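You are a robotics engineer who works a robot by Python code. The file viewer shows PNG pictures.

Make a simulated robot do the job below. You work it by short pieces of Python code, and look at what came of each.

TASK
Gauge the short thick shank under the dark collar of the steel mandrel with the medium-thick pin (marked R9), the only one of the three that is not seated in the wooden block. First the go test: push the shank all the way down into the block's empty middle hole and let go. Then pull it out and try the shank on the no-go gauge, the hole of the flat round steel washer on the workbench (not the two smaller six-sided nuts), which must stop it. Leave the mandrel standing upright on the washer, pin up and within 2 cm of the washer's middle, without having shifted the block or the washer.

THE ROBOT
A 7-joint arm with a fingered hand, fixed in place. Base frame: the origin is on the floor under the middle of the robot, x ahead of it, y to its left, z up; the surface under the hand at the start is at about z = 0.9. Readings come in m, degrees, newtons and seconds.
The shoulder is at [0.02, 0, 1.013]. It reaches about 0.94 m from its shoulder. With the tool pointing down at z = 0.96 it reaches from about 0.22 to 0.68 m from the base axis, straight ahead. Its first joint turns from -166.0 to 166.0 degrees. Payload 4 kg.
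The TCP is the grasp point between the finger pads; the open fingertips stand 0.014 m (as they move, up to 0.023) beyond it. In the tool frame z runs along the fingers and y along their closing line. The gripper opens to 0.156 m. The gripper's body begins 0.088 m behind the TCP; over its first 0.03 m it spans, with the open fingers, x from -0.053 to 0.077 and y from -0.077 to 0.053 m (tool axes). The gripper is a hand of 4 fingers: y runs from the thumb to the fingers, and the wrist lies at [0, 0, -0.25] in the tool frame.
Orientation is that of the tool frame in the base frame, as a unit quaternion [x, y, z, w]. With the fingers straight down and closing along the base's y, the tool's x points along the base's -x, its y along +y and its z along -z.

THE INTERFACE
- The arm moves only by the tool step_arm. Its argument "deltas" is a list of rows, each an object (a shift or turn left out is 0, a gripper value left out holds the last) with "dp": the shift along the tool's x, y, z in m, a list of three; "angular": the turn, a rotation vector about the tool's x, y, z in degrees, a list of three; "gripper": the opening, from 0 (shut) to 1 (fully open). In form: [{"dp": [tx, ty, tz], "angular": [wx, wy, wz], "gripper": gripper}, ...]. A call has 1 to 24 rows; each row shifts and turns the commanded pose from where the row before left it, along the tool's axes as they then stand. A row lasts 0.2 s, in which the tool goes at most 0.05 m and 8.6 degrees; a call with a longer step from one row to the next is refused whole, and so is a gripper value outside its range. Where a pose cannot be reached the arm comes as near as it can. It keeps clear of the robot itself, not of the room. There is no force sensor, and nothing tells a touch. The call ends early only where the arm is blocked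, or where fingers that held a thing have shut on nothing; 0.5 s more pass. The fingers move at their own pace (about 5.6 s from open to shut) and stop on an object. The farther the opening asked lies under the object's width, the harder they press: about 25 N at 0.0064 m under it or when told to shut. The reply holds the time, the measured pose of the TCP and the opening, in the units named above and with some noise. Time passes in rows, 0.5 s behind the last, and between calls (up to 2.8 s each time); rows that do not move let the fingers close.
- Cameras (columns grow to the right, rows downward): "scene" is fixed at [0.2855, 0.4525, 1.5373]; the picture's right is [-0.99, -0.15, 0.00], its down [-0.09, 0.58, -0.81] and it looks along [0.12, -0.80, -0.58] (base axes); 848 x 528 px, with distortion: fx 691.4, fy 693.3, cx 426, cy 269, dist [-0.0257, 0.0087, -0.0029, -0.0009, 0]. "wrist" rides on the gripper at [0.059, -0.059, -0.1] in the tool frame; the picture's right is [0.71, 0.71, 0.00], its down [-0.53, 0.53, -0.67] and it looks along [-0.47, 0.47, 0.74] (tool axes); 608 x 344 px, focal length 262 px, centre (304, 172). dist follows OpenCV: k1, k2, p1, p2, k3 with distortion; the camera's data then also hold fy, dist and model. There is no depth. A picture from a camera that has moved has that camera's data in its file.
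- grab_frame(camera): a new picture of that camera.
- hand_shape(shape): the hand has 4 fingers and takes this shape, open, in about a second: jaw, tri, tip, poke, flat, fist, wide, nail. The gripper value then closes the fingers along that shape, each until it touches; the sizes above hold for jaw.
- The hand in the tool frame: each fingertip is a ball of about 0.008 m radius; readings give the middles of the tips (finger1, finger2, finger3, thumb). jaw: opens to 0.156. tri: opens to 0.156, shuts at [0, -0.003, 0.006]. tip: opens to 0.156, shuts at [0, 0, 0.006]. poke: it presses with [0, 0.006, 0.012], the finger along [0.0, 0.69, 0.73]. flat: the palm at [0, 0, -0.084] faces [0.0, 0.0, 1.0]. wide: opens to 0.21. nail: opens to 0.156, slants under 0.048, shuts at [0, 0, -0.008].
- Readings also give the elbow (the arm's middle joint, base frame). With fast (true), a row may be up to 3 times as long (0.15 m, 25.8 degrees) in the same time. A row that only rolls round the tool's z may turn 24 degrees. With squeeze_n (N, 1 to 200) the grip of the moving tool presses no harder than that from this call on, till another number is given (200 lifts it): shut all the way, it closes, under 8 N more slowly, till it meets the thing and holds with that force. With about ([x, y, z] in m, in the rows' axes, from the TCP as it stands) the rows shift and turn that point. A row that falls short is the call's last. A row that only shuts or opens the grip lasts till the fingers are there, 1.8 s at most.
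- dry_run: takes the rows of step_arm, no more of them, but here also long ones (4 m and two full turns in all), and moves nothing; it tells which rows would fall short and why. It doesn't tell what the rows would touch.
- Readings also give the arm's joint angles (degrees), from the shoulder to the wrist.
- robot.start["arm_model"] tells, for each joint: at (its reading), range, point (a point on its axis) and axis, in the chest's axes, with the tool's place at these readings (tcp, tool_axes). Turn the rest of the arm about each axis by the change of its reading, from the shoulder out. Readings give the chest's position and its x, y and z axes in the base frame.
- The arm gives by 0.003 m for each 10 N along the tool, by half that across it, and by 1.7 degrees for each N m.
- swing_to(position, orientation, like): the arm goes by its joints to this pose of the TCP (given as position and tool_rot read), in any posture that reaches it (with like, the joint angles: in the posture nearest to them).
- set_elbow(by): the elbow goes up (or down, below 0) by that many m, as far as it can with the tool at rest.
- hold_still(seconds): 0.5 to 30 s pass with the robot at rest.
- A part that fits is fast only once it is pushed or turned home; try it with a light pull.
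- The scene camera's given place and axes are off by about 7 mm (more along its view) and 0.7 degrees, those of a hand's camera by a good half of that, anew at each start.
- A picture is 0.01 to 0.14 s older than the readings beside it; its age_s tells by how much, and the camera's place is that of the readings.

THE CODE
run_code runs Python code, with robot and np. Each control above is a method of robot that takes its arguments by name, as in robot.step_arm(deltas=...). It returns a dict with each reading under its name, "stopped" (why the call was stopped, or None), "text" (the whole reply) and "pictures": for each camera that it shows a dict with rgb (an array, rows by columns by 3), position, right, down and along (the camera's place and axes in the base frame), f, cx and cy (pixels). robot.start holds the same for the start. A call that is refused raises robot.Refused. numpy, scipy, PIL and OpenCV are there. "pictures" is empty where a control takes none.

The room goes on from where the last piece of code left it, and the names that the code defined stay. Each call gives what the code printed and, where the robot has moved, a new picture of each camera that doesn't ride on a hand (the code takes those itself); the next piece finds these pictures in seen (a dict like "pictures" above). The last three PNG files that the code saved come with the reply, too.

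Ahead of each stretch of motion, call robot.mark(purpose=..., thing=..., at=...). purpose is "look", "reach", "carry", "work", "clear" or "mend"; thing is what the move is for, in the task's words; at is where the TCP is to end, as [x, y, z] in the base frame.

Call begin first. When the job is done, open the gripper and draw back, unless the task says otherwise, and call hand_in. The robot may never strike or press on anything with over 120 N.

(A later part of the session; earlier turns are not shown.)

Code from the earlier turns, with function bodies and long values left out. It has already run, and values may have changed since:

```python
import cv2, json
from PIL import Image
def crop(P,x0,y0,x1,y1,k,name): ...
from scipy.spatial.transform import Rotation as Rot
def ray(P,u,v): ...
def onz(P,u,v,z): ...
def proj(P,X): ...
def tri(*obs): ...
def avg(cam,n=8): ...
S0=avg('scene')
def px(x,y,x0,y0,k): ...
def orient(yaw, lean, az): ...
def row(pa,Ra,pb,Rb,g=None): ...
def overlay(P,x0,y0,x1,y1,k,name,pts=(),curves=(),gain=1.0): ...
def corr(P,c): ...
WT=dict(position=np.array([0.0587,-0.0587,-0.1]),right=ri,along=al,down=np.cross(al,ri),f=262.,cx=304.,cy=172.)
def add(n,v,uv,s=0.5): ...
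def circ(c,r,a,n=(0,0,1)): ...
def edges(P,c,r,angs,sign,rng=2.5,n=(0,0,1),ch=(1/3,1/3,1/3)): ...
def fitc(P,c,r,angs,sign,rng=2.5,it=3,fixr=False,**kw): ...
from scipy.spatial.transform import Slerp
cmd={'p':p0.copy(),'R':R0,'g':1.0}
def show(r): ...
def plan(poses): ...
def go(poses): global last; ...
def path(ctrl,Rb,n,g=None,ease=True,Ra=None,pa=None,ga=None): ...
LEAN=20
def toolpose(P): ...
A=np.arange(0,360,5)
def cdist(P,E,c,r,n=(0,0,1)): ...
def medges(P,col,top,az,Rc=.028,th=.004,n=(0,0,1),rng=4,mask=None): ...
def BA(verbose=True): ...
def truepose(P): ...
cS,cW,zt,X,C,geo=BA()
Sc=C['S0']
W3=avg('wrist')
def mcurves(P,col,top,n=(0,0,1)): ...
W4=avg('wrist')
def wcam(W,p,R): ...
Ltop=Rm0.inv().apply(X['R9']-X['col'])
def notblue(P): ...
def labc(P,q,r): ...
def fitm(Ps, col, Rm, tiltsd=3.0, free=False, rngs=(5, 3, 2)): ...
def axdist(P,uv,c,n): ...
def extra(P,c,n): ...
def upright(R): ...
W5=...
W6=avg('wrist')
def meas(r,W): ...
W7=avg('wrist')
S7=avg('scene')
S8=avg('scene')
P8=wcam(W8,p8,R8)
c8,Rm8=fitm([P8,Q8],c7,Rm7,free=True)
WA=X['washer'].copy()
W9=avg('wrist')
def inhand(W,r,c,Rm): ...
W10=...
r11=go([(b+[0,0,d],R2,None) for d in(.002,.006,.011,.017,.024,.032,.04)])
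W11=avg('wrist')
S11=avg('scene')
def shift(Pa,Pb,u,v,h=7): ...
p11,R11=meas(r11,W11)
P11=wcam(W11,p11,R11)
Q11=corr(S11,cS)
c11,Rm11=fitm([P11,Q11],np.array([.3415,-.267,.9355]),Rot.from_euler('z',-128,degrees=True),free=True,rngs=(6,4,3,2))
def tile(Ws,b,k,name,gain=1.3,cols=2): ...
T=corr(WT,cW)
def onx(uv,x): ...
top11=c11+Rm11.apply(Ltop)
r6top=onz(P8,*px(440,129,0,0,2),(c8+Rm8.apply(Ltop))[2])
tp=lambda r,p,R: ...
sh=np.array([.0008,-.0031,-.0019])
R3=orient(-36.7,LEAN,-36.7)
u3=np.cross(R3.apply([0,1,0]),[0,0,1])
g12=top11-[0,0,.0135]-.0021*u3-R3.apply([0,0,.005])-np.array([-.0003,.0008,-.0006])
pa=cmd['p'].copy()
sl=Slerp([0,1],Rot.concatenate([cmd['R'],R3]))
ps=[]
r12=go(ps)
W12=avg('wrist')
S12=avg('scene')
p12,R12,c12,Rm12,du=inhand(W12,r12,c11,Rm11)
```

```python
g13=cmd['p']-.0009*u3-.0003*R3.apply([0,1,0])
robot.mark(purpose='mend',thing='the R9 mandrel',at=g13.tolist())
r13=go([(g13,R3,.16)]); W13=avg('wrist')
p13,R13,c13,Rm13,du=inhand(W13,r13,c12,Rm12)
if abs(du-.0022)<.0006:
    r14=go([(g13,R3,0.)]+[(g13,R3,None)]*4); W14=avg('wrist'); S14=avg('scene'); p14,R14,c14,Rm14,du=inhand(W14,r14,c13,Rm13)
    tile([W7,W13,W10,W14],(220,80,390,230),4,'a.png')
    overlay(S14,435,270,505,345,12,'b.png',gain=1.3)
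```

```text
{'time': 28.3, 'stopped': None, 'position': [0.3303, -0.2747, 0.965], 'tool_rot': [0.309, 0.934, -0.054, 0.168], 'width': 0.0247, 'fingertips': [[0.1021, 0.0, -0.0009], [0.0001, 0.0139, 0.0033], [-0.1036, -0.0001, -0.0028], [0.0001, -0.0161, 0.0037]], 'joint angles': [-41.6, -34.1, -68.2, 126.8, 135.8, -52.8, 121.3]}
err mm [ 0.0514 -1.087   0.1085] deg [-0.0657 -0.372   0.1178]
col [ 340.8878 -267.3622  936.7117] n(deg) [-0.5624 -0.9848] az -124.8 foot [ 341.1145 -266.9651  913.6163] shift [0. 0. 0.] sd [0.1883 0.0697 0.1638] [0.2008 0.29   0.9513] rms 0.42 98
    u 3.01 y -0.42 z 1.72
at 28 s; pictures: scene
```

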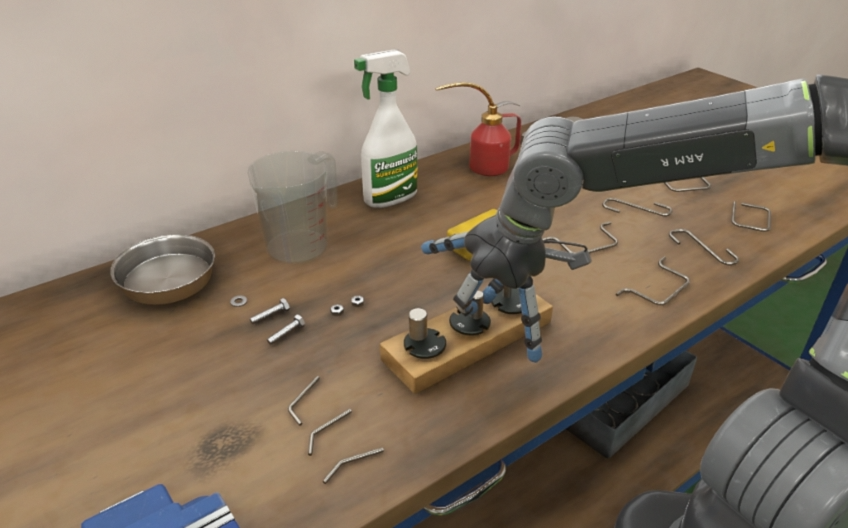

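```python
S13=avg('scene')
tile([W7,W12,W10,W13],(220,80,390,230),4,'a.png')
tile([S12,S13],(435,270,515,345),9,'b.png')
overlay(W13,0,0,608,344,2,'c.png',gain=1.2)
print('static',[shift(W12,W13,*q,h=9) for q in[(257,73),(174,91),(257,195),(398,198)]])
print('mandrel',[shift(W12,W13,*q,h=9) for q in[(352,126),(339,158),(286,180)]])
print('scene mandrel',[shift(S12,S13,*q,h=4) for q in[(459,326),(482,328),(477,297)]])
```

```text
static [(array([1.04, 2.91]), 0.99), (array([2.6 , 3.59]), 1.0), (array([0.53, 0.45]), 0.99), (array([-0.35,  0.98]), 1.0)]
mandrel [(array([-1.54, -0.29]), 0.92), (array([0.16, 0.88]), 0.97), (array([-2.25,  0.5 ]), 0.99)]
scene mandrel [(array([ 1.  , -0.53]), 0.96), (array([ 1.01, -0.81]), 0.98), (array([ 1.18, -0.51]), 0.94)]
at 28 s; pictures: a.png, b.png, c.png
```

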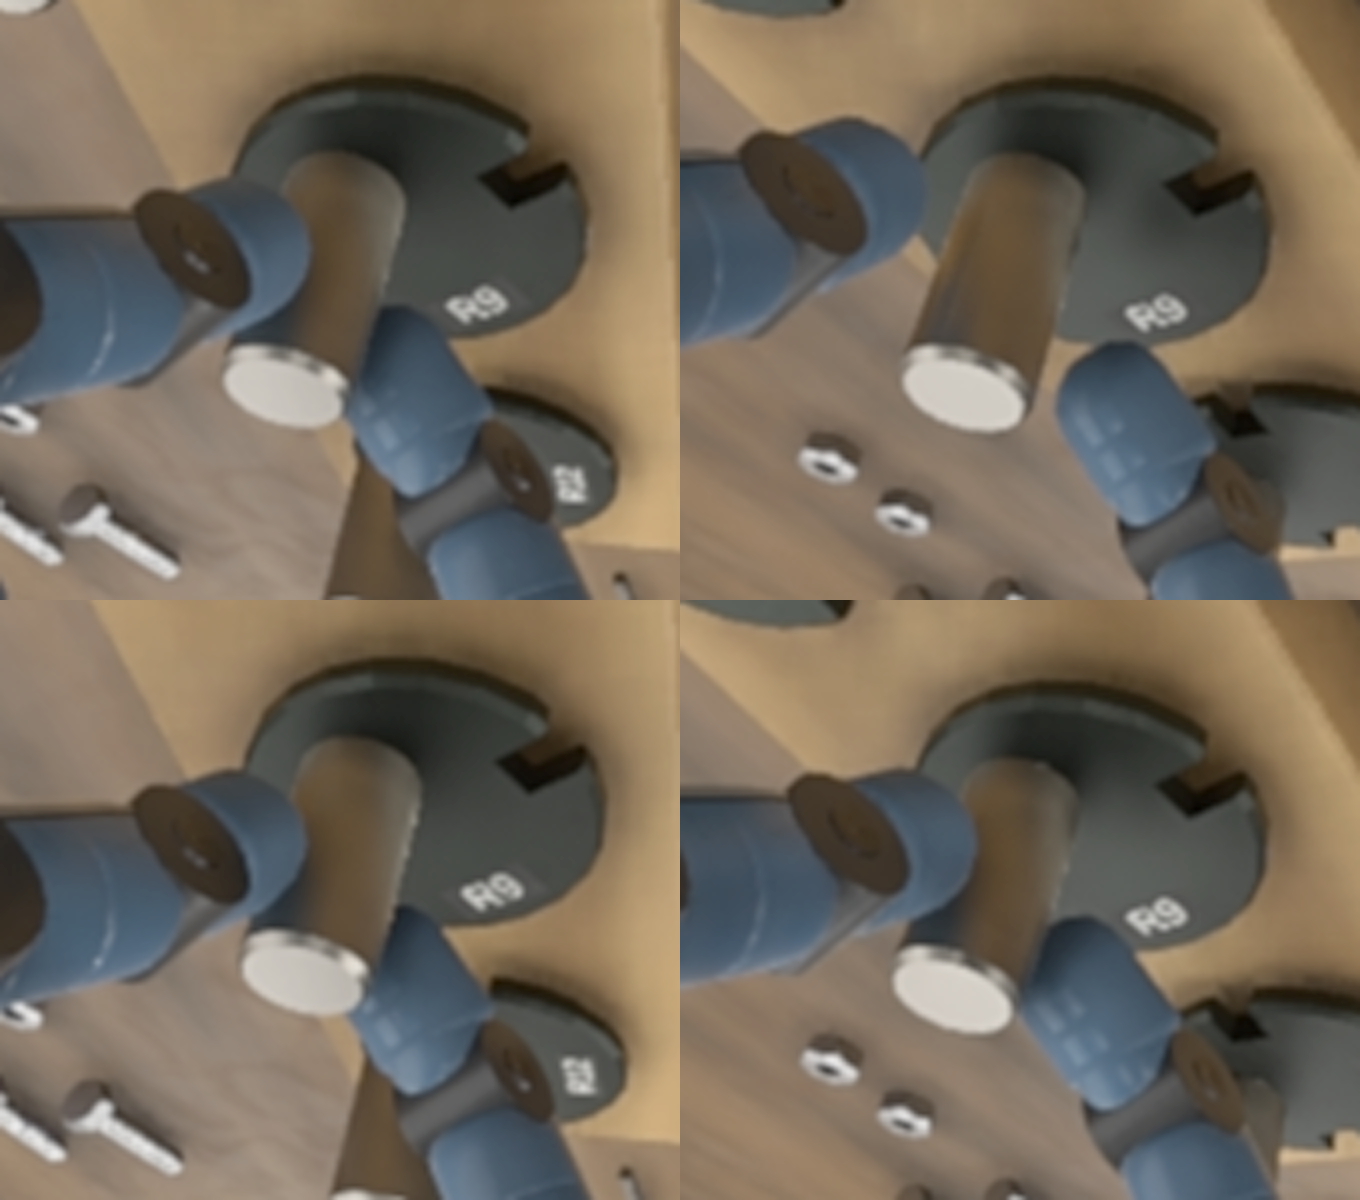

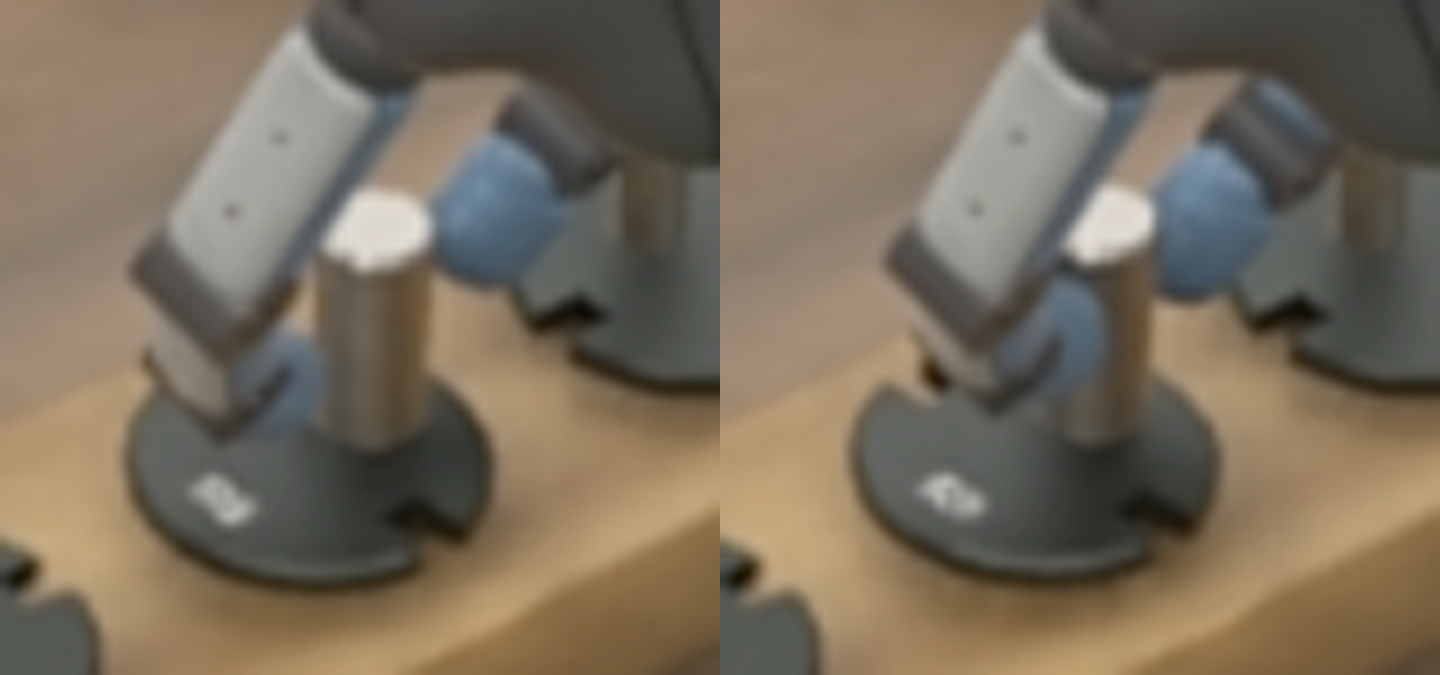

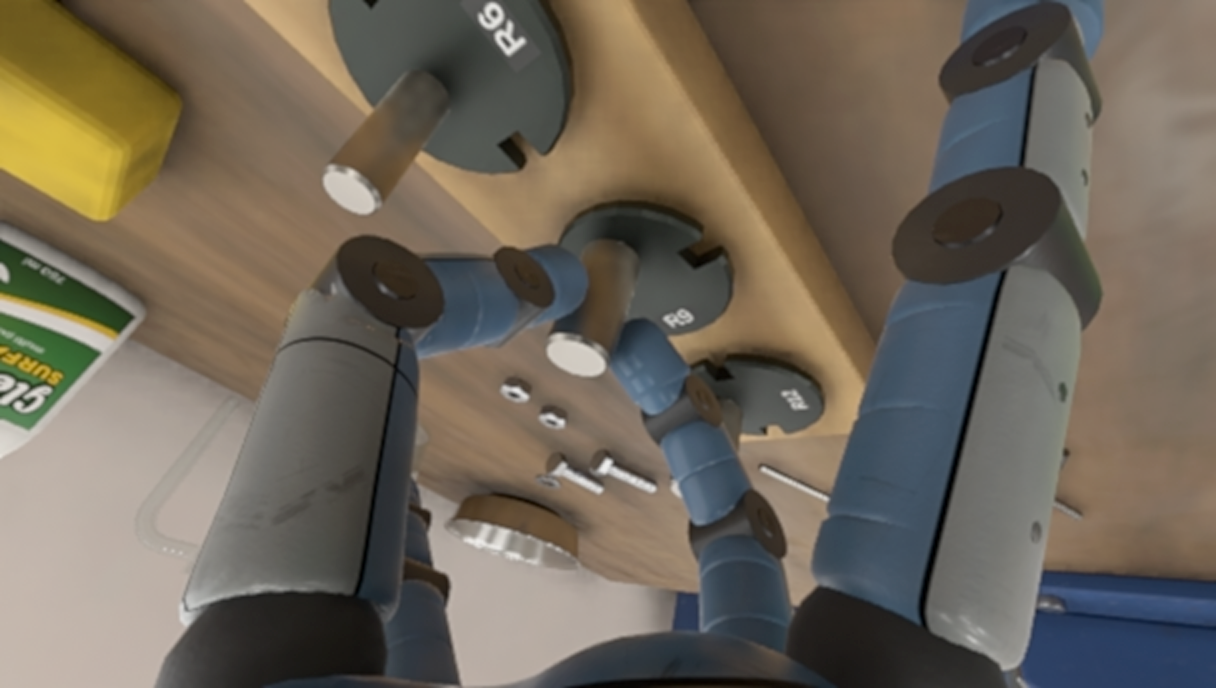

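```python
r14=go([(g13,R3,0.)]+[(g13,R3,None)]*3); W14=avg('wrist'); S14=avg('scene'); p14,R14,c14,Rm14,du=inhand(W14,r14,c13,Rm13)
tile([W7,W13,W10,W14],(220,80,390,230),4,'a.png')
overlay(W14,0,0,608,344,2,'c.png',gain=1.2)
print('scene mandrel',[shift(S12,S14,*q,h=4) for q in[(459,326),(482,328),(477,297)]])
fitm([wcam(W14,p14,R14),corr(S14,cS)],c14,Rm14,free=True)
```

```text
{'time': 29.9, 'stopped': None, 'position': [0.3302, -0.2748, 0.9646], 'tool_rot': [0.309, 0.935, -0.053, 0.167], 'width': 0.0213, 'fingertips': [[0.0929, -0.0001, 0.0026], [-0.0009, 0.0122, 0.0027], [-0.1011, 0.0004, -0.0008], [0.0009, -0.0134, 0.0032]], 'joint angles': [-41.6, -34.1, -68.2, 126.8, 135.7, -52.8, 121.4]}
err mm [-0.0486 -1.187  -0.2915] deg [ 0.0832 -0.2813  0.1659]
col [ 341.0061 -267.5676  936.6323] n(deg) [ 0.2333 -0.7565] az -124.1 foot [ 340.912  -267.2626  913.5345] shift [0. 0. 0.] sd [0.1877 0.0706 0.159 ] [0.1928 0.3126 0.897 ] rms 0.4 97
    u 3.58 y -0.07 z 2.16
scene mandrel [(array([ 1.02, -0.37]), 0.97), (array([ 1.06, -1.32]), 0.96), (array([ 0.95, -0.52]), 0.86)]
col [ 341.0784 -267.6107  936.6504] n(deg) [-0.0373 -0.6375] az -124.0 foot [ 341.0935 -267.3537  913.5518] shift [ 0.4752 -1.4927 -1.9232] sd [0.1787 0.0679 0.1519] [0.1742 0.2615 0.8101] rms 0.55 183
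at 30 s; pictures: scene, a.png, c.png
```

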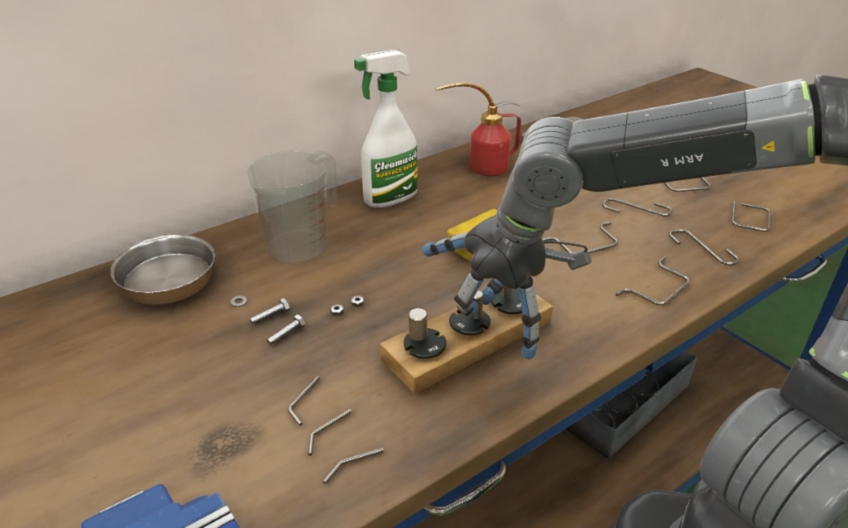

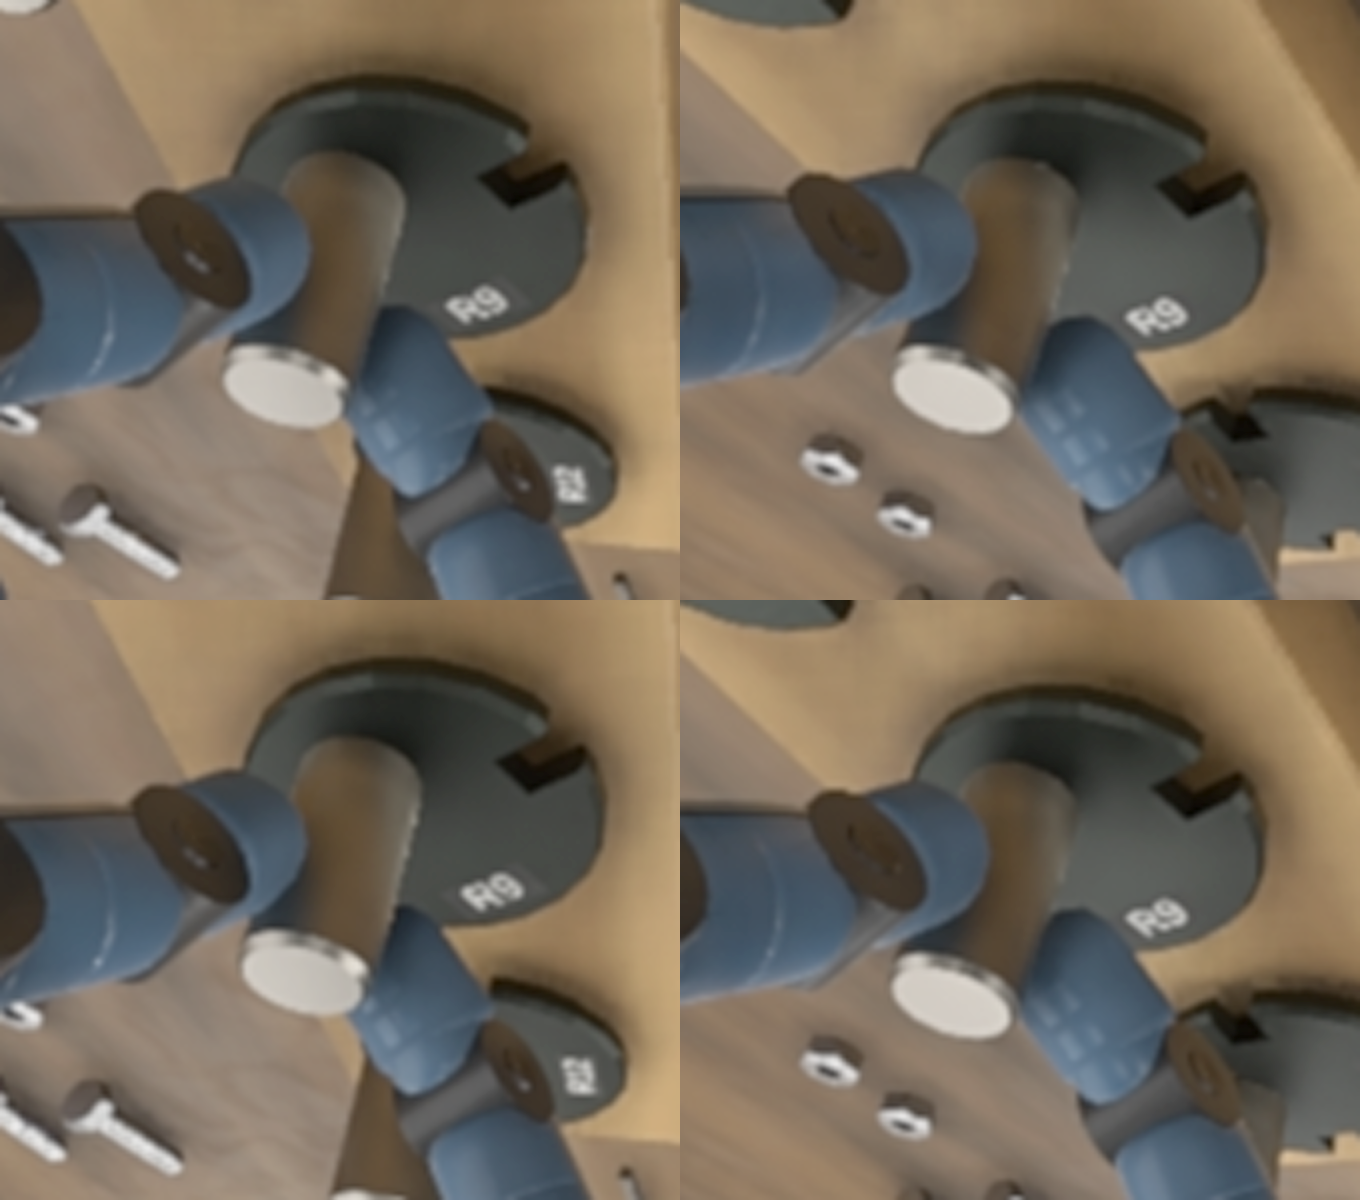

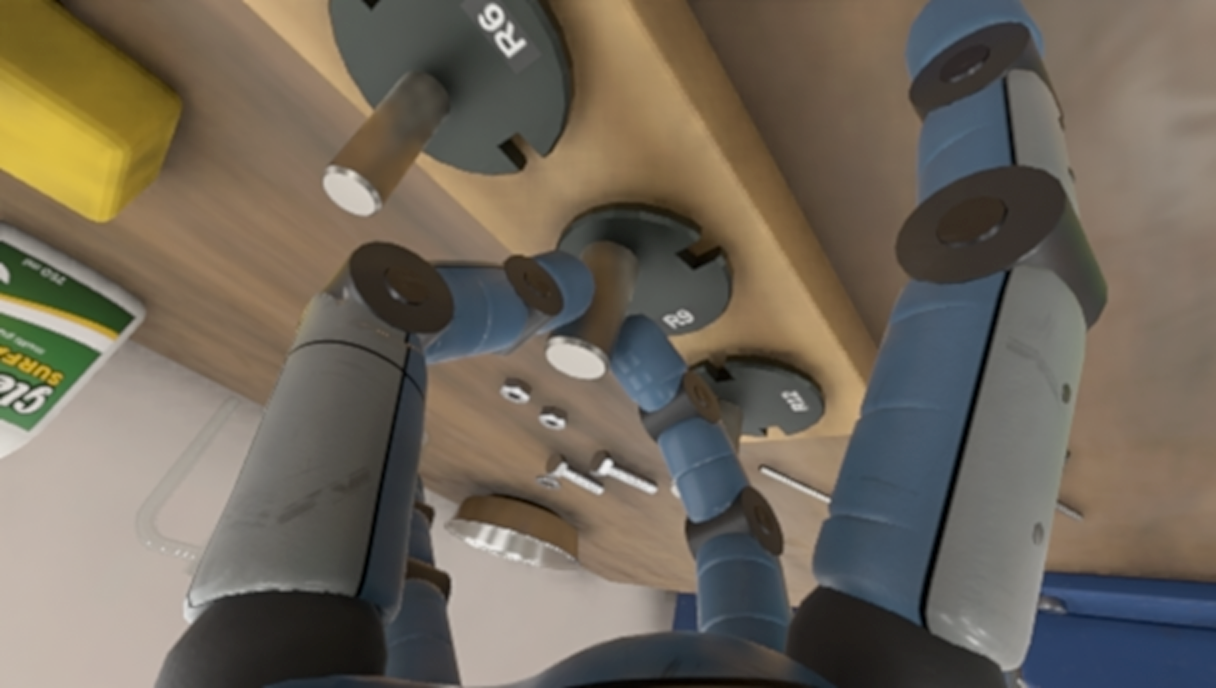

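```python
b=cmd['p']+.0006*R3.apply([0,1,0])
robot.mark(purpose='work',thing='the R9 mandrel, out of the block',at=(b+[0,0,.03]).tolist())
r15=go([(b+[0,0,d],R3,None) for d in(.0015,.004,.007,.010,.012)]); W15=avg('wrist'); S15=avg('scene')
p15,R15,c15,Rm15,du=inhand(W15,r15,c14+[0,0,.012],Rm14)
def ptop(W,q):
    g=W['fl'].min(2); y,x=np.mgrid[:g.shape[0],:g.shape[1]]
    m=(np.hypot(x-q[0],y-q[1])<19)&(g>0.8*g[int(q[1]),int(q[0])]); return np.array([x[m].mean(),y[m].mean()]).round(2)
print([ptop(W,(291,176)) for W in (W3,W4,W5,W6,W7)],[ptop(W,(289,179)) for W in(W13,W14,W15)])
print('in hand shift',[shift(W14,W15,*q,h=7) for q in[(339,159),(288,185)]],'first grip',[shift(W5,W6,*q,h=7) for q in[(340,155),(290,182)]],[shift(W4,W5,*q,h=7) for q in[(340,155),(290,182)]])
tile([W14,W15],(220,80,390,230),4,'a.png')
```

```text
{'time': 31.4, 'stopped': None, 'position': [0.3313, -0.2725, 0.978], 'tool_rot': [0.309, 0.935, -0.053, 0.167], 'width': 0.0212, 'fingertips': [[0.0898, -0.0007, 0.0039], [0.0003, 0.0134, 0.0033], [-0.1011, 0.0004, -0.0008], [0.0009, -0.0134, 0.0032]], 'joint angles': [-41.1, -34.3, -66.5, 125.5, 136.7, -54.8, 121.0]}
err mm [0.6929 0.6319 1.1085] deg [ 0.0832 -0.2813  0.1659]
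col [ 337.161  -267.2439  953.9674] n(deg) [-4.8801  3.817 ] az -123.6 foot [ 339.1285 -268.7828  931.0029] shift [-0. -0. -0.] sd [0.3074 0.1241 0.276 ] [0.403  0.5165 1.5189] rms 1.72 65
    u -2.75 y -4.38 z 6.11
[array([291.15, 176.98]), array([291.53, 177.09]), array([290.76, 176.39]), array([290.4 , 176.29]), array([290.22, 177.13])] [array([287.25, 178.09]), array([287.02, 179.68]), array([286.86, 179.54])]
in hand shift [(array([-0.02, -0.68]), 0.96), (array([ 0.38, -0.14]), 0.99)] first grip [(array([-0.6 ,  0.62]), 0.96), (array([-1.05, -0.2 ]), 1.0)] [(array([-0.94,  0.55]), 0.94), (array([-0.98, -0.24]), 1.0)]
at 31 s; pictures: scene, a.png
```

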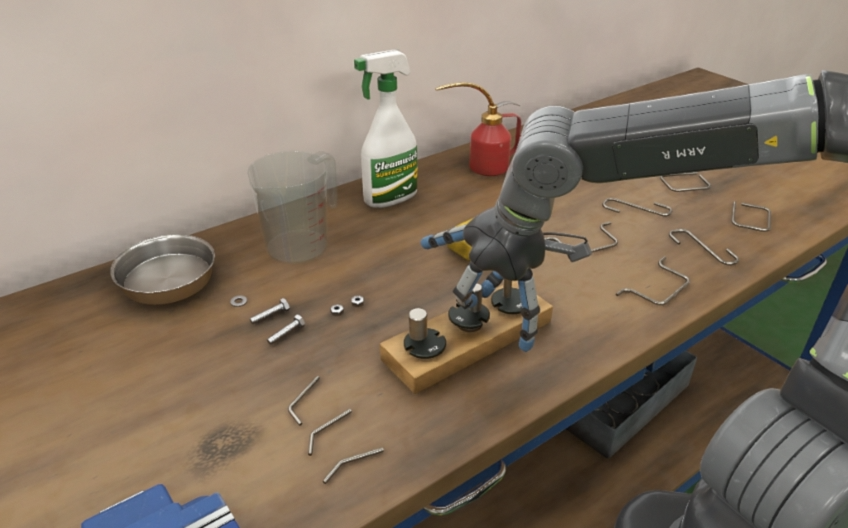

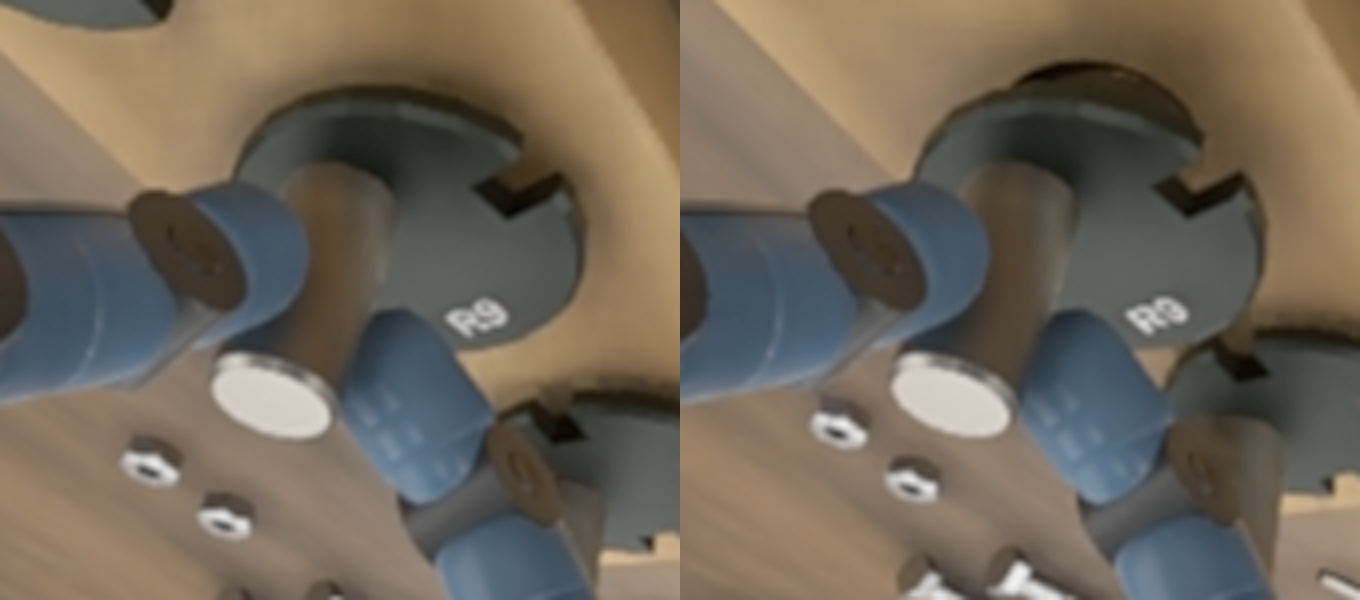

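```python
Lc=R14.inv().apply(c14-p14); LR=R14.inv()*Rm14
p15,R15,c15,Rm15,du=inhand(W15,r15,p15+R15.apply(Lc),R15*LR)
assert abs(du-.0036)<.0006
Lc=R15.inv().apply(c15-p15); LR=R15.inv()*Rm15; Lf=Lc+LR.apply([0,0,-.0231])
R4=upright(orient(-42,LEAN,-42))
hov=WA+[0,0,.024]-R4.apply(Lf); print(hov)
a=cmd['p'].copy(); a2=a+[0,0,.014]
ps=[(a+[0,0,.005],R3,None),(a2,R3,None)]+path([a2+[0,0,.05],a2+[0,0,.085],[.56,-.29,1.07],hov+[-.025,.003,.035],hov],R4,17,pa=a2,Ra=R3)
d=robot.dry_run(deltas=plan(ps))['text']; print(d)
ok=True
for q,Q,_ in ps:
    f_,t_=q+Q.apply(Lf),q+Q.apply([.09,0,.004]); print(f_,t_)
    if np.hypot(*(t_-X['R12'])[:2])<.04 and t_[2]<.995: ok=False
    if np.hypot(*(f_-X['R12'])[:2])<.06 and f_[2]<.975: ok=False
print(ok,max(np.linalg.norm(r['dp']) for r in plan(ps)))
if ok and d.startswith('every'):
    robot.mark(purpose='carry',thing='the R9 mandrel',at=hov.tolist())
    r16=go(ps); W16=avg('wrist'); S16=avg('scene')
    p16,R16=meas(r16,W16); p16,R16,c16,Rm16,du=inhand(W16,r16,p16+R16.apply(Lc),R16*LR)
    P16=wcam(W16,p16,R16)
    overlay(W16,0,0,608,344,2,'w.png',curves=[proj(P16,circ(WA,.012,A))])
```

```text
col [ 342.4854 -265.6015  949.79  ] n(deg) [ 0.8926 -0.8238] az -124.0 foot [ 342.1256 -265.2694  926.6952] shift [ 0. -0. -0.] sd [0.2307 0.0905 0.2081] [0.2357 0.3386 1.144 ] rms 0.95 87
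    u 3.76 y -0.04 z 1.93
[ 0.6744 -0.305   0.9777]
every row is in reach
fingertips at the last pose, as now bent (base frame): [[0.613, -0.25, 0.942], [0.684, -0.296, 0.976], [0.744, -0.368, 1.016], [0.667, -0.315, 0.975]]
[ 0.3408 -0.2659  0.9306] [ 0.2639 -0.2234  0.9474]
[ 0.3408 -0.2659  0.9396] [ 0.2639 -0.2234  0.9564]
[ 0.3409 -0.2659  0.948 ] [ 0.2642 -0.2232  0.9647]
[ 0.3419 -0.2661  0.958 ] [ 0.2653 -0.223   0.9747]
[ 0.3452 -0.2664  0.9689] [ 0.2687 -0.223   0.9854]
[ 0.3528 -0.2671  0.9796] [ 0.2766 -0.2232  0.996 ]
[ 0.3667 -0.2683  0.9892] [ 0.2908 -0.224   1.0055]
[ 0.3883 -0.2701  0.9967] [ 0.3126 -0.2253  1.0129]
[ 0.4178 -0.2726  1.0014] [ 0.3424 -0.2273  1.0174]
[ 0.4539 -0.2757  1.0025] [ 0.3788 -0.2299  1.0184]
[ 0.4943 -0.2794  1.    ] [ 0.4195 -0.233   1.0157]
[ 0.5358 -0.2832  0.9941] [ 0.4612 -0.2363  1.0096]
[ 0.575  -0.287   0.9853] [ 0.5008 -0.2396  1.0007]
[ 0.6094 -0.2905  0.9745] [ 0.5354 -0.2427  0.9898]
[ 0.6372 -0.2935  0.9628] [ 0.5635 -0.2452  0.978 ]
[ 0.6578 -0.2959  0.9514] [ 0.5844 -0.2472  0.9665]
[ 0.672  -0.2976  0.9412] [ 0.5987 -0.2486  0.9561]
[ 0.6809 -0.2988  0.9328] [ 0.6078 -0.2494  0.9476]
[ 0.686  -0.2995  0.9265] [ 0.6131 -0.2498  0.9413]
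True 0.04194468299380845
{'time': 35.7, 'stopped': None, 'position': [0.6757, -0.306, 0.9783], 'tool_rot': [0.354, 0.916, -0.067, 0.177], 'width': 0.021, 'fingertips': [[0.0898, -0.0007, 0.0039], [0.0004, 0.0127, 0.0034], [-0.1011, 0.0004, -0.0008], [0.0009, -0.0134, 0.0032]], 'joint angles': [-135.1, -59.7, -117.3, 45.8, 116.6, -76.6, 128.1]}
err mm [ 1.3488 -1.0166  0.5504] deg [-0.2388 -0.458  -0.2319]
col [ 685.6755 -300.6429  953.0817] n(deg) [-1.4507  1.9348] az -130.1 foot [ 686.2604 -301.4229  930.0023] shift [ 0.  0. -0.] sd [0.2733 0.0969 0.2547] [0.328  0.3831 1.3181] rms 1.6 74
    u 1.50 y -1.05 z 4.79
at 36 s; pictures: scene, w.png
```

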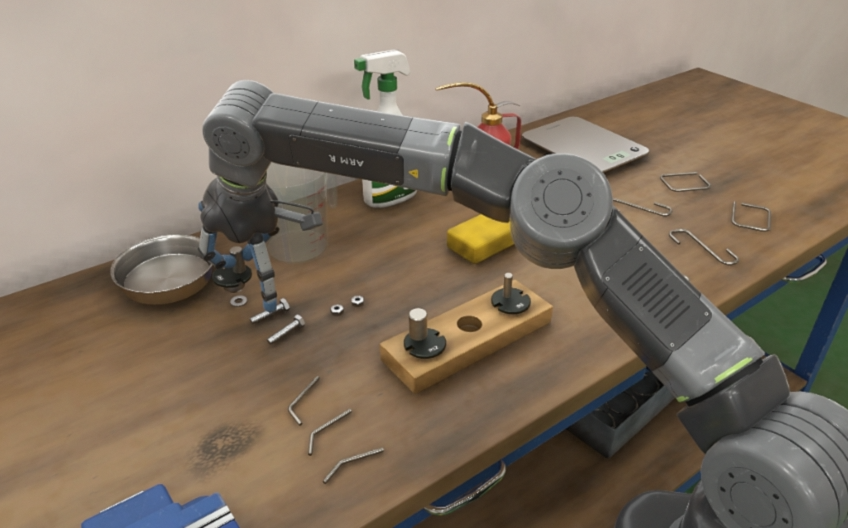

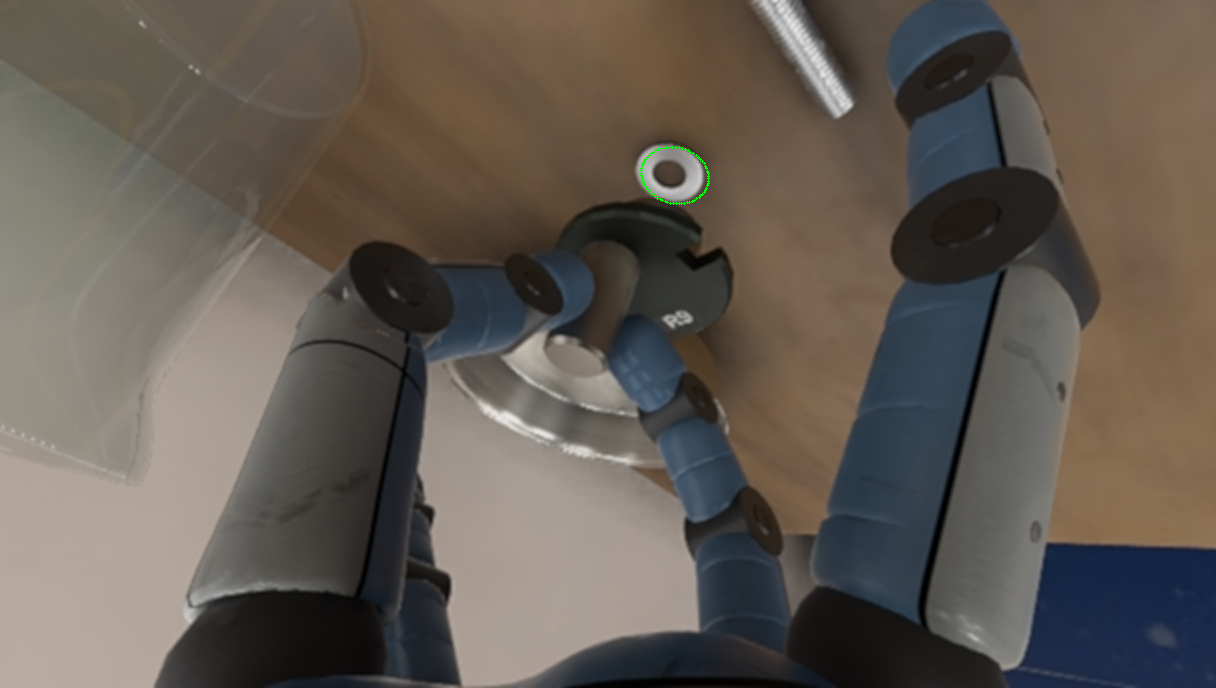

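```python
print('in hand shift',[shift(W15,W16,*q,h=h) for q,h in[((339,159),7),((346,131),5)]],[shift(W14,W16,*q,h=h) for q,h in[((339,159),7),((346,131),5)]])
c16,Rm16=p16+R16.apply(Lc),R16*LR; n16=Rm16.apply([0,0,1]); f16=p16+R16.apply(Lf); print('foot',f16*1000,np.degrees(n16[:2]))
Q16=corr(S16,cS)
for z in(.902,.904):
    w=fitc(P16,[*onz(P16,335,87,z)],.012,A,-1,rng=3,ch=(0,0,1)); wi=fitc(P16,w[0],.006,A,1,rng=3,ch=(0,0,1)); print(z,'washer',w[0]*1000,w[1],wi[0]*1000,wi[1])
overlay(P16,250,60,390,200,7,'b.png',curves=mcurves(P16,c16,c16+Rm16.apply(Ltop),n16)[:3]+extra(P16,c16,n16)+[proj(P16,circ(w[0],w[1],A))],gain=1.6)
overlay(Q16,195,235,295,345,10,'a.png',curves=mcurves(Q16,c16,c16+Rm16.apply(Ltop),n16)[:2]+extra(Q16,c16,n16)+[proj(Q16,circ(WA,.012,A))],gain=1.5)
print('block',[shift(S0,S16,*q) for q in[(381,345),(415,385),(550,308),(508,277),(418,315)]])
```

```text
in hand shift [(array([-0.48,  0.79]), 0.97), (array([-0.08,  0.79]), 0.99)] [(array([-0.47,  0.11]), 0.98), (array([-0.04,  0.99]), 0.95)]
foot [ 687.5751 -300.6524  927.3308] [-0.3389  0.2231]
0.902 washer [ 685.7812 -301.5601  902.    ] 0.012070020144307532 [ 685.8152 -301.5462  902.    ] 0.0059199276572685
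0.904 washer [ 684.143  -301.3434  904.    ] 0.011908534851192806 [ 684.1785 -301.3271  904.    ] 0.005842754081970997
block [(array([-0.05, -0.07]), 1.0), (array([0.14, 0.01]), 1.0), (array([-0.  ,  0.01]), 1.0), (array([-0.  ,  0.01]), 1.0), (array([ 0.04, -0.08]), 1.0)]
at 36 s; pictures: b.png, a.png
```

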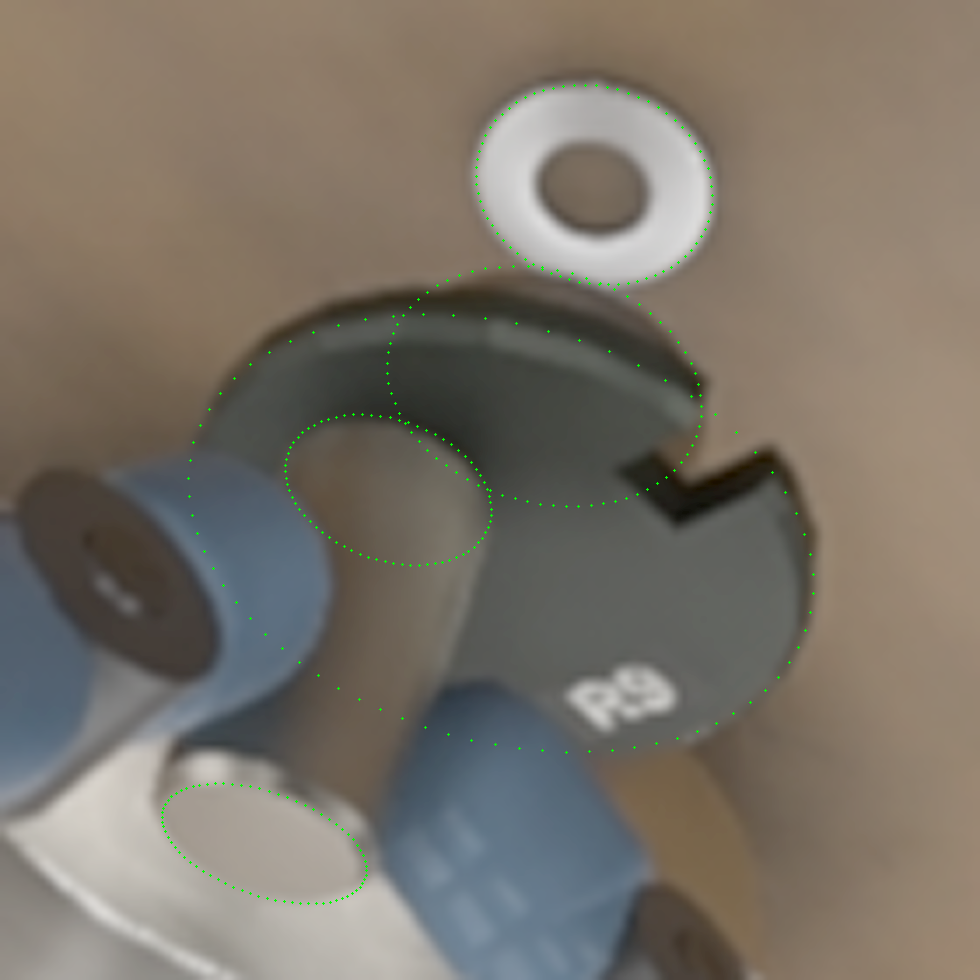

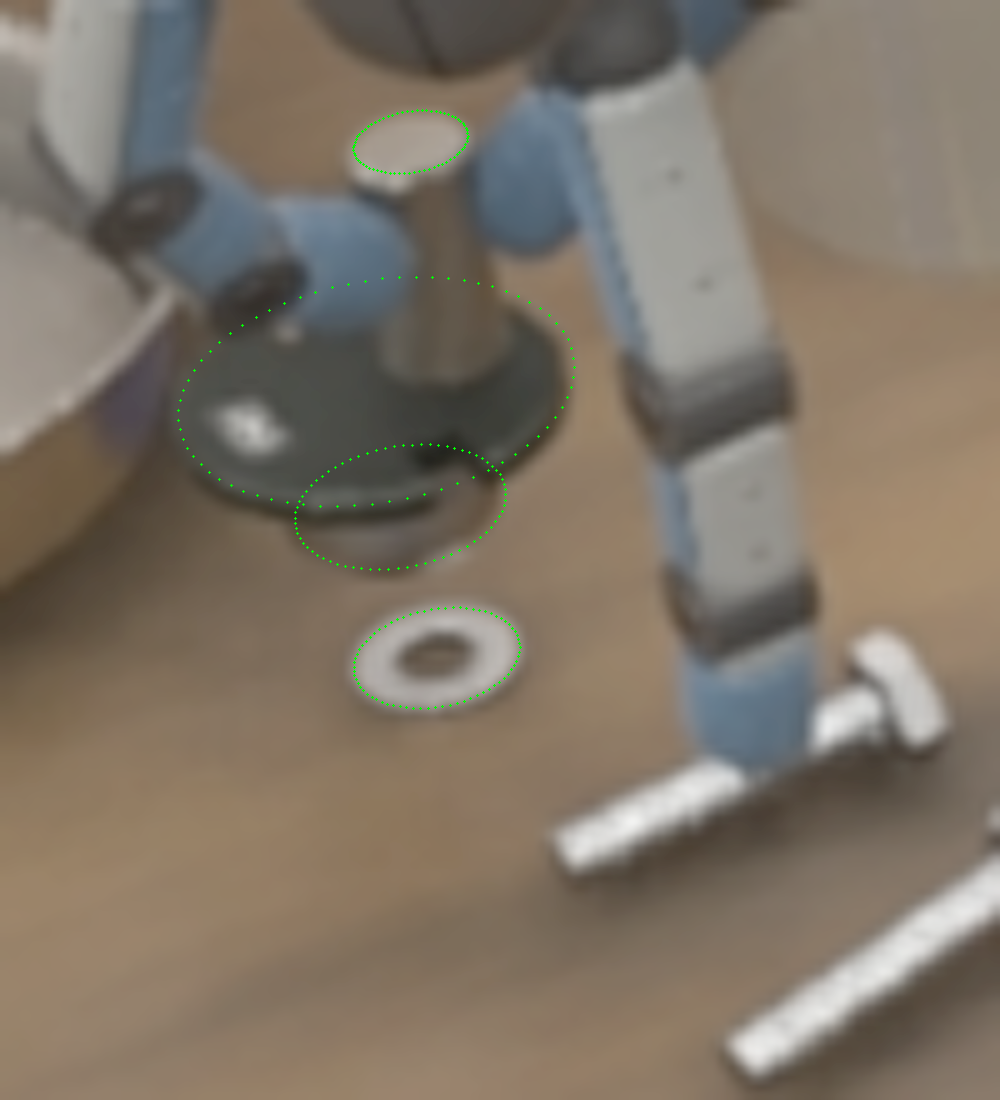

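```python
a=cmd['p'].copy(); b=a+[-.0010,-.0006,0]; t=b-[0,0,.0268]
robot.mark(purpose='work',thing="the mandrel's shank on the washer's hole",at=t.tolist())
r17=go([((a+b)/2-[0,0,.004],R4,None)]+[(b-[0,0,d],R4,None) for d in(.010,.016,.020,.023,.025,.0262,.0268)])
W17=avg('wrist'); S17=avg('scene'); p17,R17=meas(r17,W17); P17=wcam(W17,p17,R17); Q17=corr(S17,cS)
c17,Rm17=p17+R17.apply(Lc),R17*LR; n17=Rm17.apply([0,0,1]); print('foot',1000*(p17+R17.apply(Lf)),np.degrees(n17[:2]))
print('in hand shift',[shift(W16,W17,*q,h=h) for q,h in[((339,159),7),((346,131),5)]])
overlay(P17,0,0,608,344,2,'b.png',gain=1.4)
overlay(Q17,200,250,310,350,10,'a.png',curves=mcurves(Q17,c17,c17+Rm17.apply(Ltop),n17)[:2]+[proj(Q17,circ(WA,.012,A))],gain=1.5)
```

```text
{'time': 37.5, 'stopped': None, 'position': [0.674, -0.3064, 0.9555], 'tool_rot': [0.354, 0.916, -0.067, 0.176], 'width': 0.021, 'fingertips': [[0.0898, -0.0007, 0.0039], [0.0004, 0.0127, 0.0034], [-0.1011, 0.0004, -0.0008], [0.0009, -0.0134, 0.0032]], 'joint angles': [-133.6, -59.6, -119.3, 50.1, 117.6, -72.9, 129.9]}
err mm [ 0.6488 -0.8166  4.5504] deg [-0.1985 -0.353  -0.2395]
foot [ 686.1496 -300.3972  903.9408] [-0.3423  0.2155]
in hand shift [(array([-0.09,  0.62]), 0.98), (array([-0.21,  0.72]), 1.0)]
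at 37 s; pictures: scene, b.png, a.png
```

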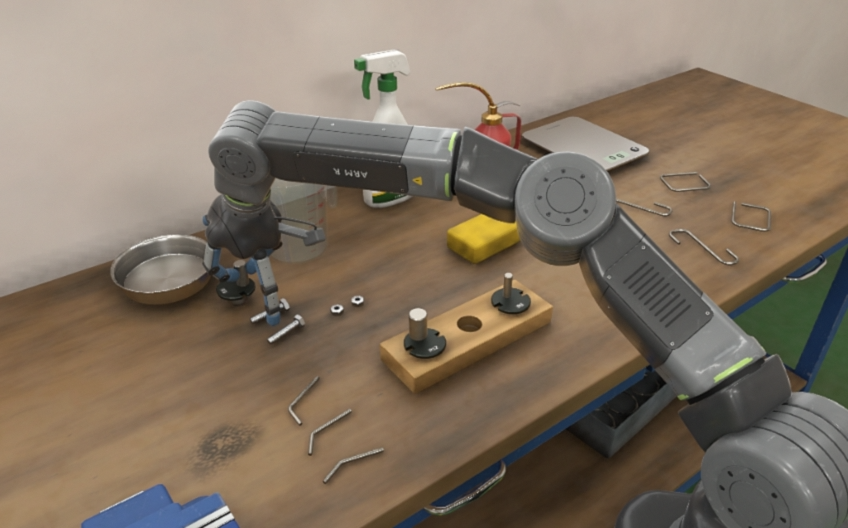

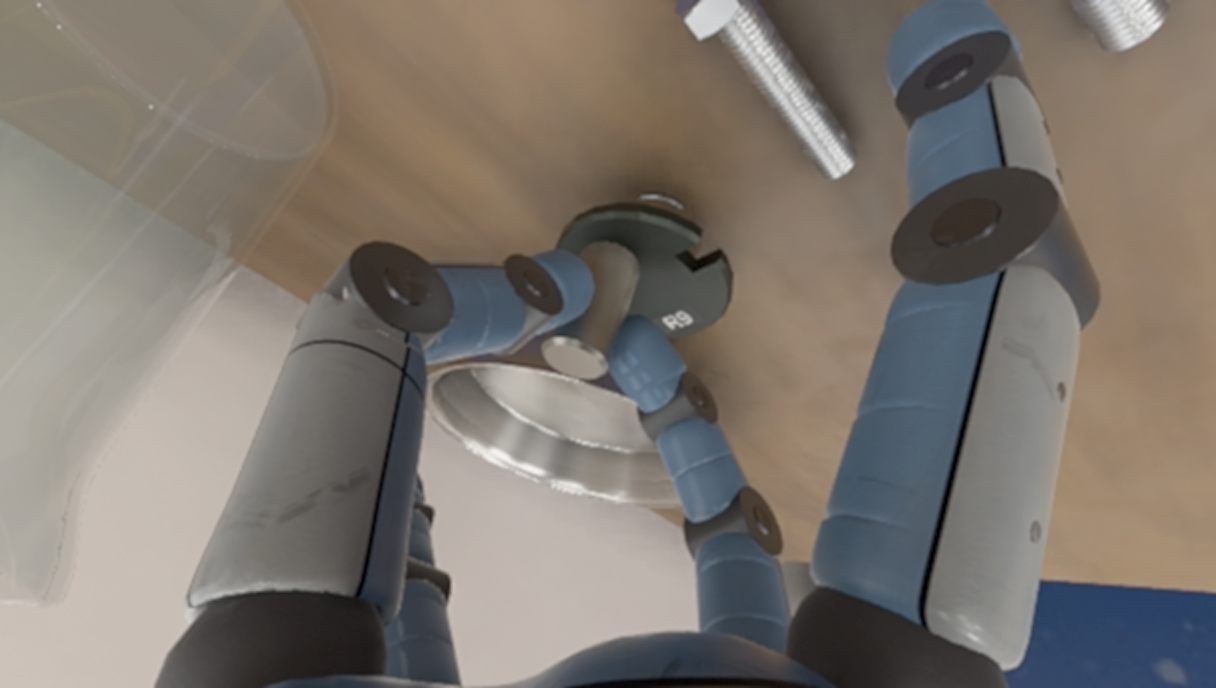

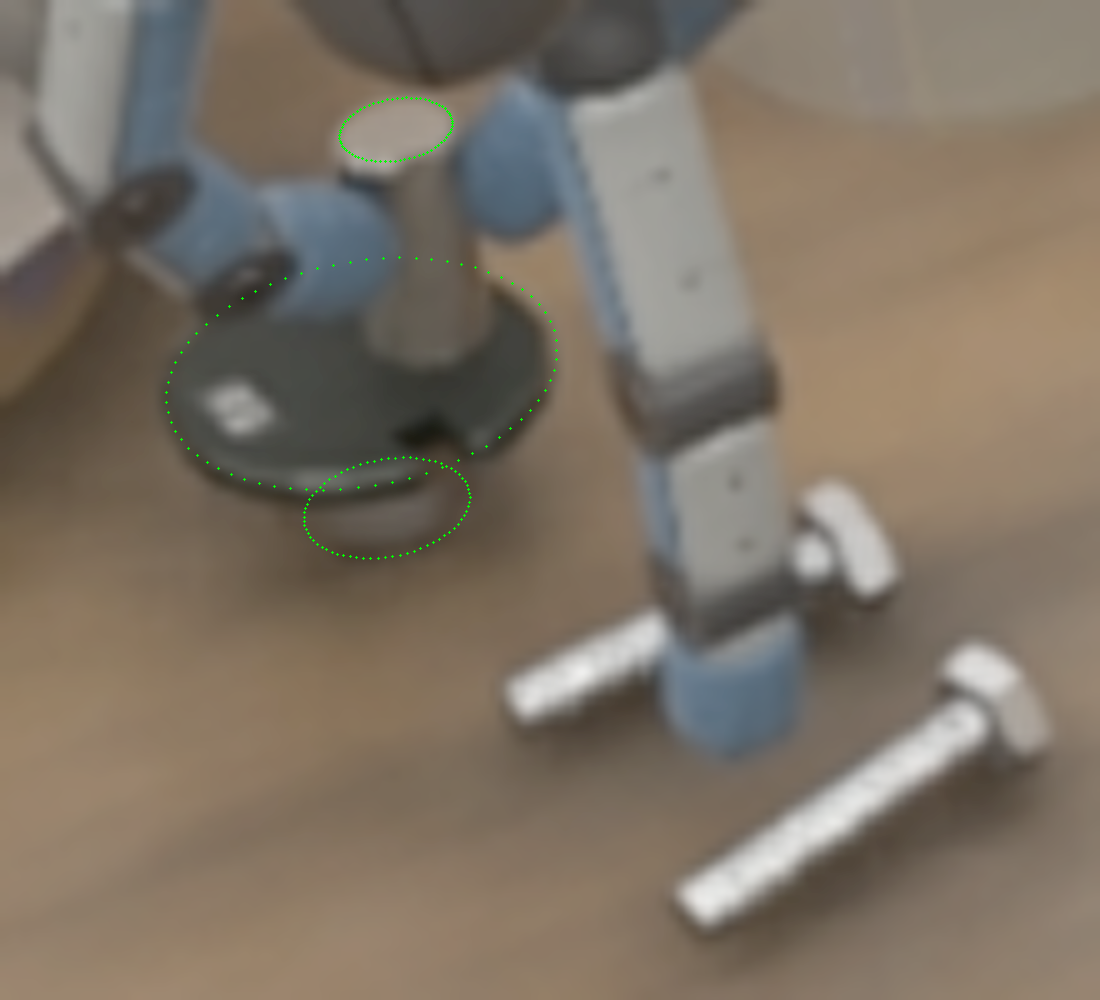

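```python
b2t,e=tri((P17,1130/2,30/2),(Sc,*px(343,428,220,280,7))); print('bolt2 tip',b2t,e)
b1t,e=tri((P17,841/2,166/2),(Sc,*px(220,282,220,280,7))); print('bolt1 tip',b1t,e)
# bolt width
print('bolt dia',np.hypot(822-856,172-155)/2/262*((b1t-P17['position'])@P17['along']))
for zt_,zh in((.906,.9095),(.9075,.911)):
    Bt=onz(Sc,*px(693,908,200,250,10),zt_); Bh=onz(Sc,*px(975,720,200,250,10),zh); print(Bt,Bh)
    L=np.linspace(Bt,Bh,60)
    for x,z in[(.0898,.0039),(.0987,.0009),(.1021,-.0009),(.1065,-.004),(.1109,-.0076),(.1141,-.0113)]:
        q=p17+R17.apply([x,0,z]); print('  ',q,'gap mm %.1f'%(1000*(np.linalg.norm(L-q,axis=1).min()-.013)))
print('bolts',[shift(S0,S17,*q,h=5) for q in[(253,319),(271,339),(299,321)]])
overlay(P17,295,80,375,140,12,'b.png',gain=1.6)
```

```text
bolt2 tip [ 0.61   -0.2168  0.9061] [2.4149682459858383e-05, 2.414968245956777e-05]
bolt1 tip [ 0.6489 -0.2545  0.9068] [7.520350302540039e-05, 7.520350302532268e-05]
bolt dia 0.009757701196841483
[ 0.6099 -0.2176  0.906 ] [ 0.5822 -0.258   0.9095]
   [ 0.6135 -0.2505  0.9182] gap mm 10.9
   [ 0.6066 -0.2442  0.9177] gap mm 2.8
   [ 0.6037 -0.2416  0.9182] gap mm 0.4
   [ 0.5999 -0.2381  0.9194] gap mm -0.8
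   [ 0.5958 -0.2344  0.9211] gap mm 0.7
   [ 0.5926 -0.2315  0.9234] gap mm 4.1
[ 0.6092 -0.216   0.9075] [ 0.5815 -0.2563  0.911 ]
   [ 0.6135 -0.2505  0.9182] gap mm 11.7
   [ 0.6066 -0.2442  0.9177] gap mm 3.2
   [ 0.6037 -0.2416  0.9182] gap mm 0.4
   [ 0.5999 -0.2381  0.9194] gap mm -1.7
   [ 0.5958 -0.2344  0.9211] gap mm -1.0
   [ 0.5926 -0.2315  0.9234] gap mm 2.1
bolts [(array([0.16, 0.18]), 0.99), (array([0.02, 0.24]), 0.99), (array([0.17, 0.1 ]), 0.99)]
at 37 s; pictures: b.png
```

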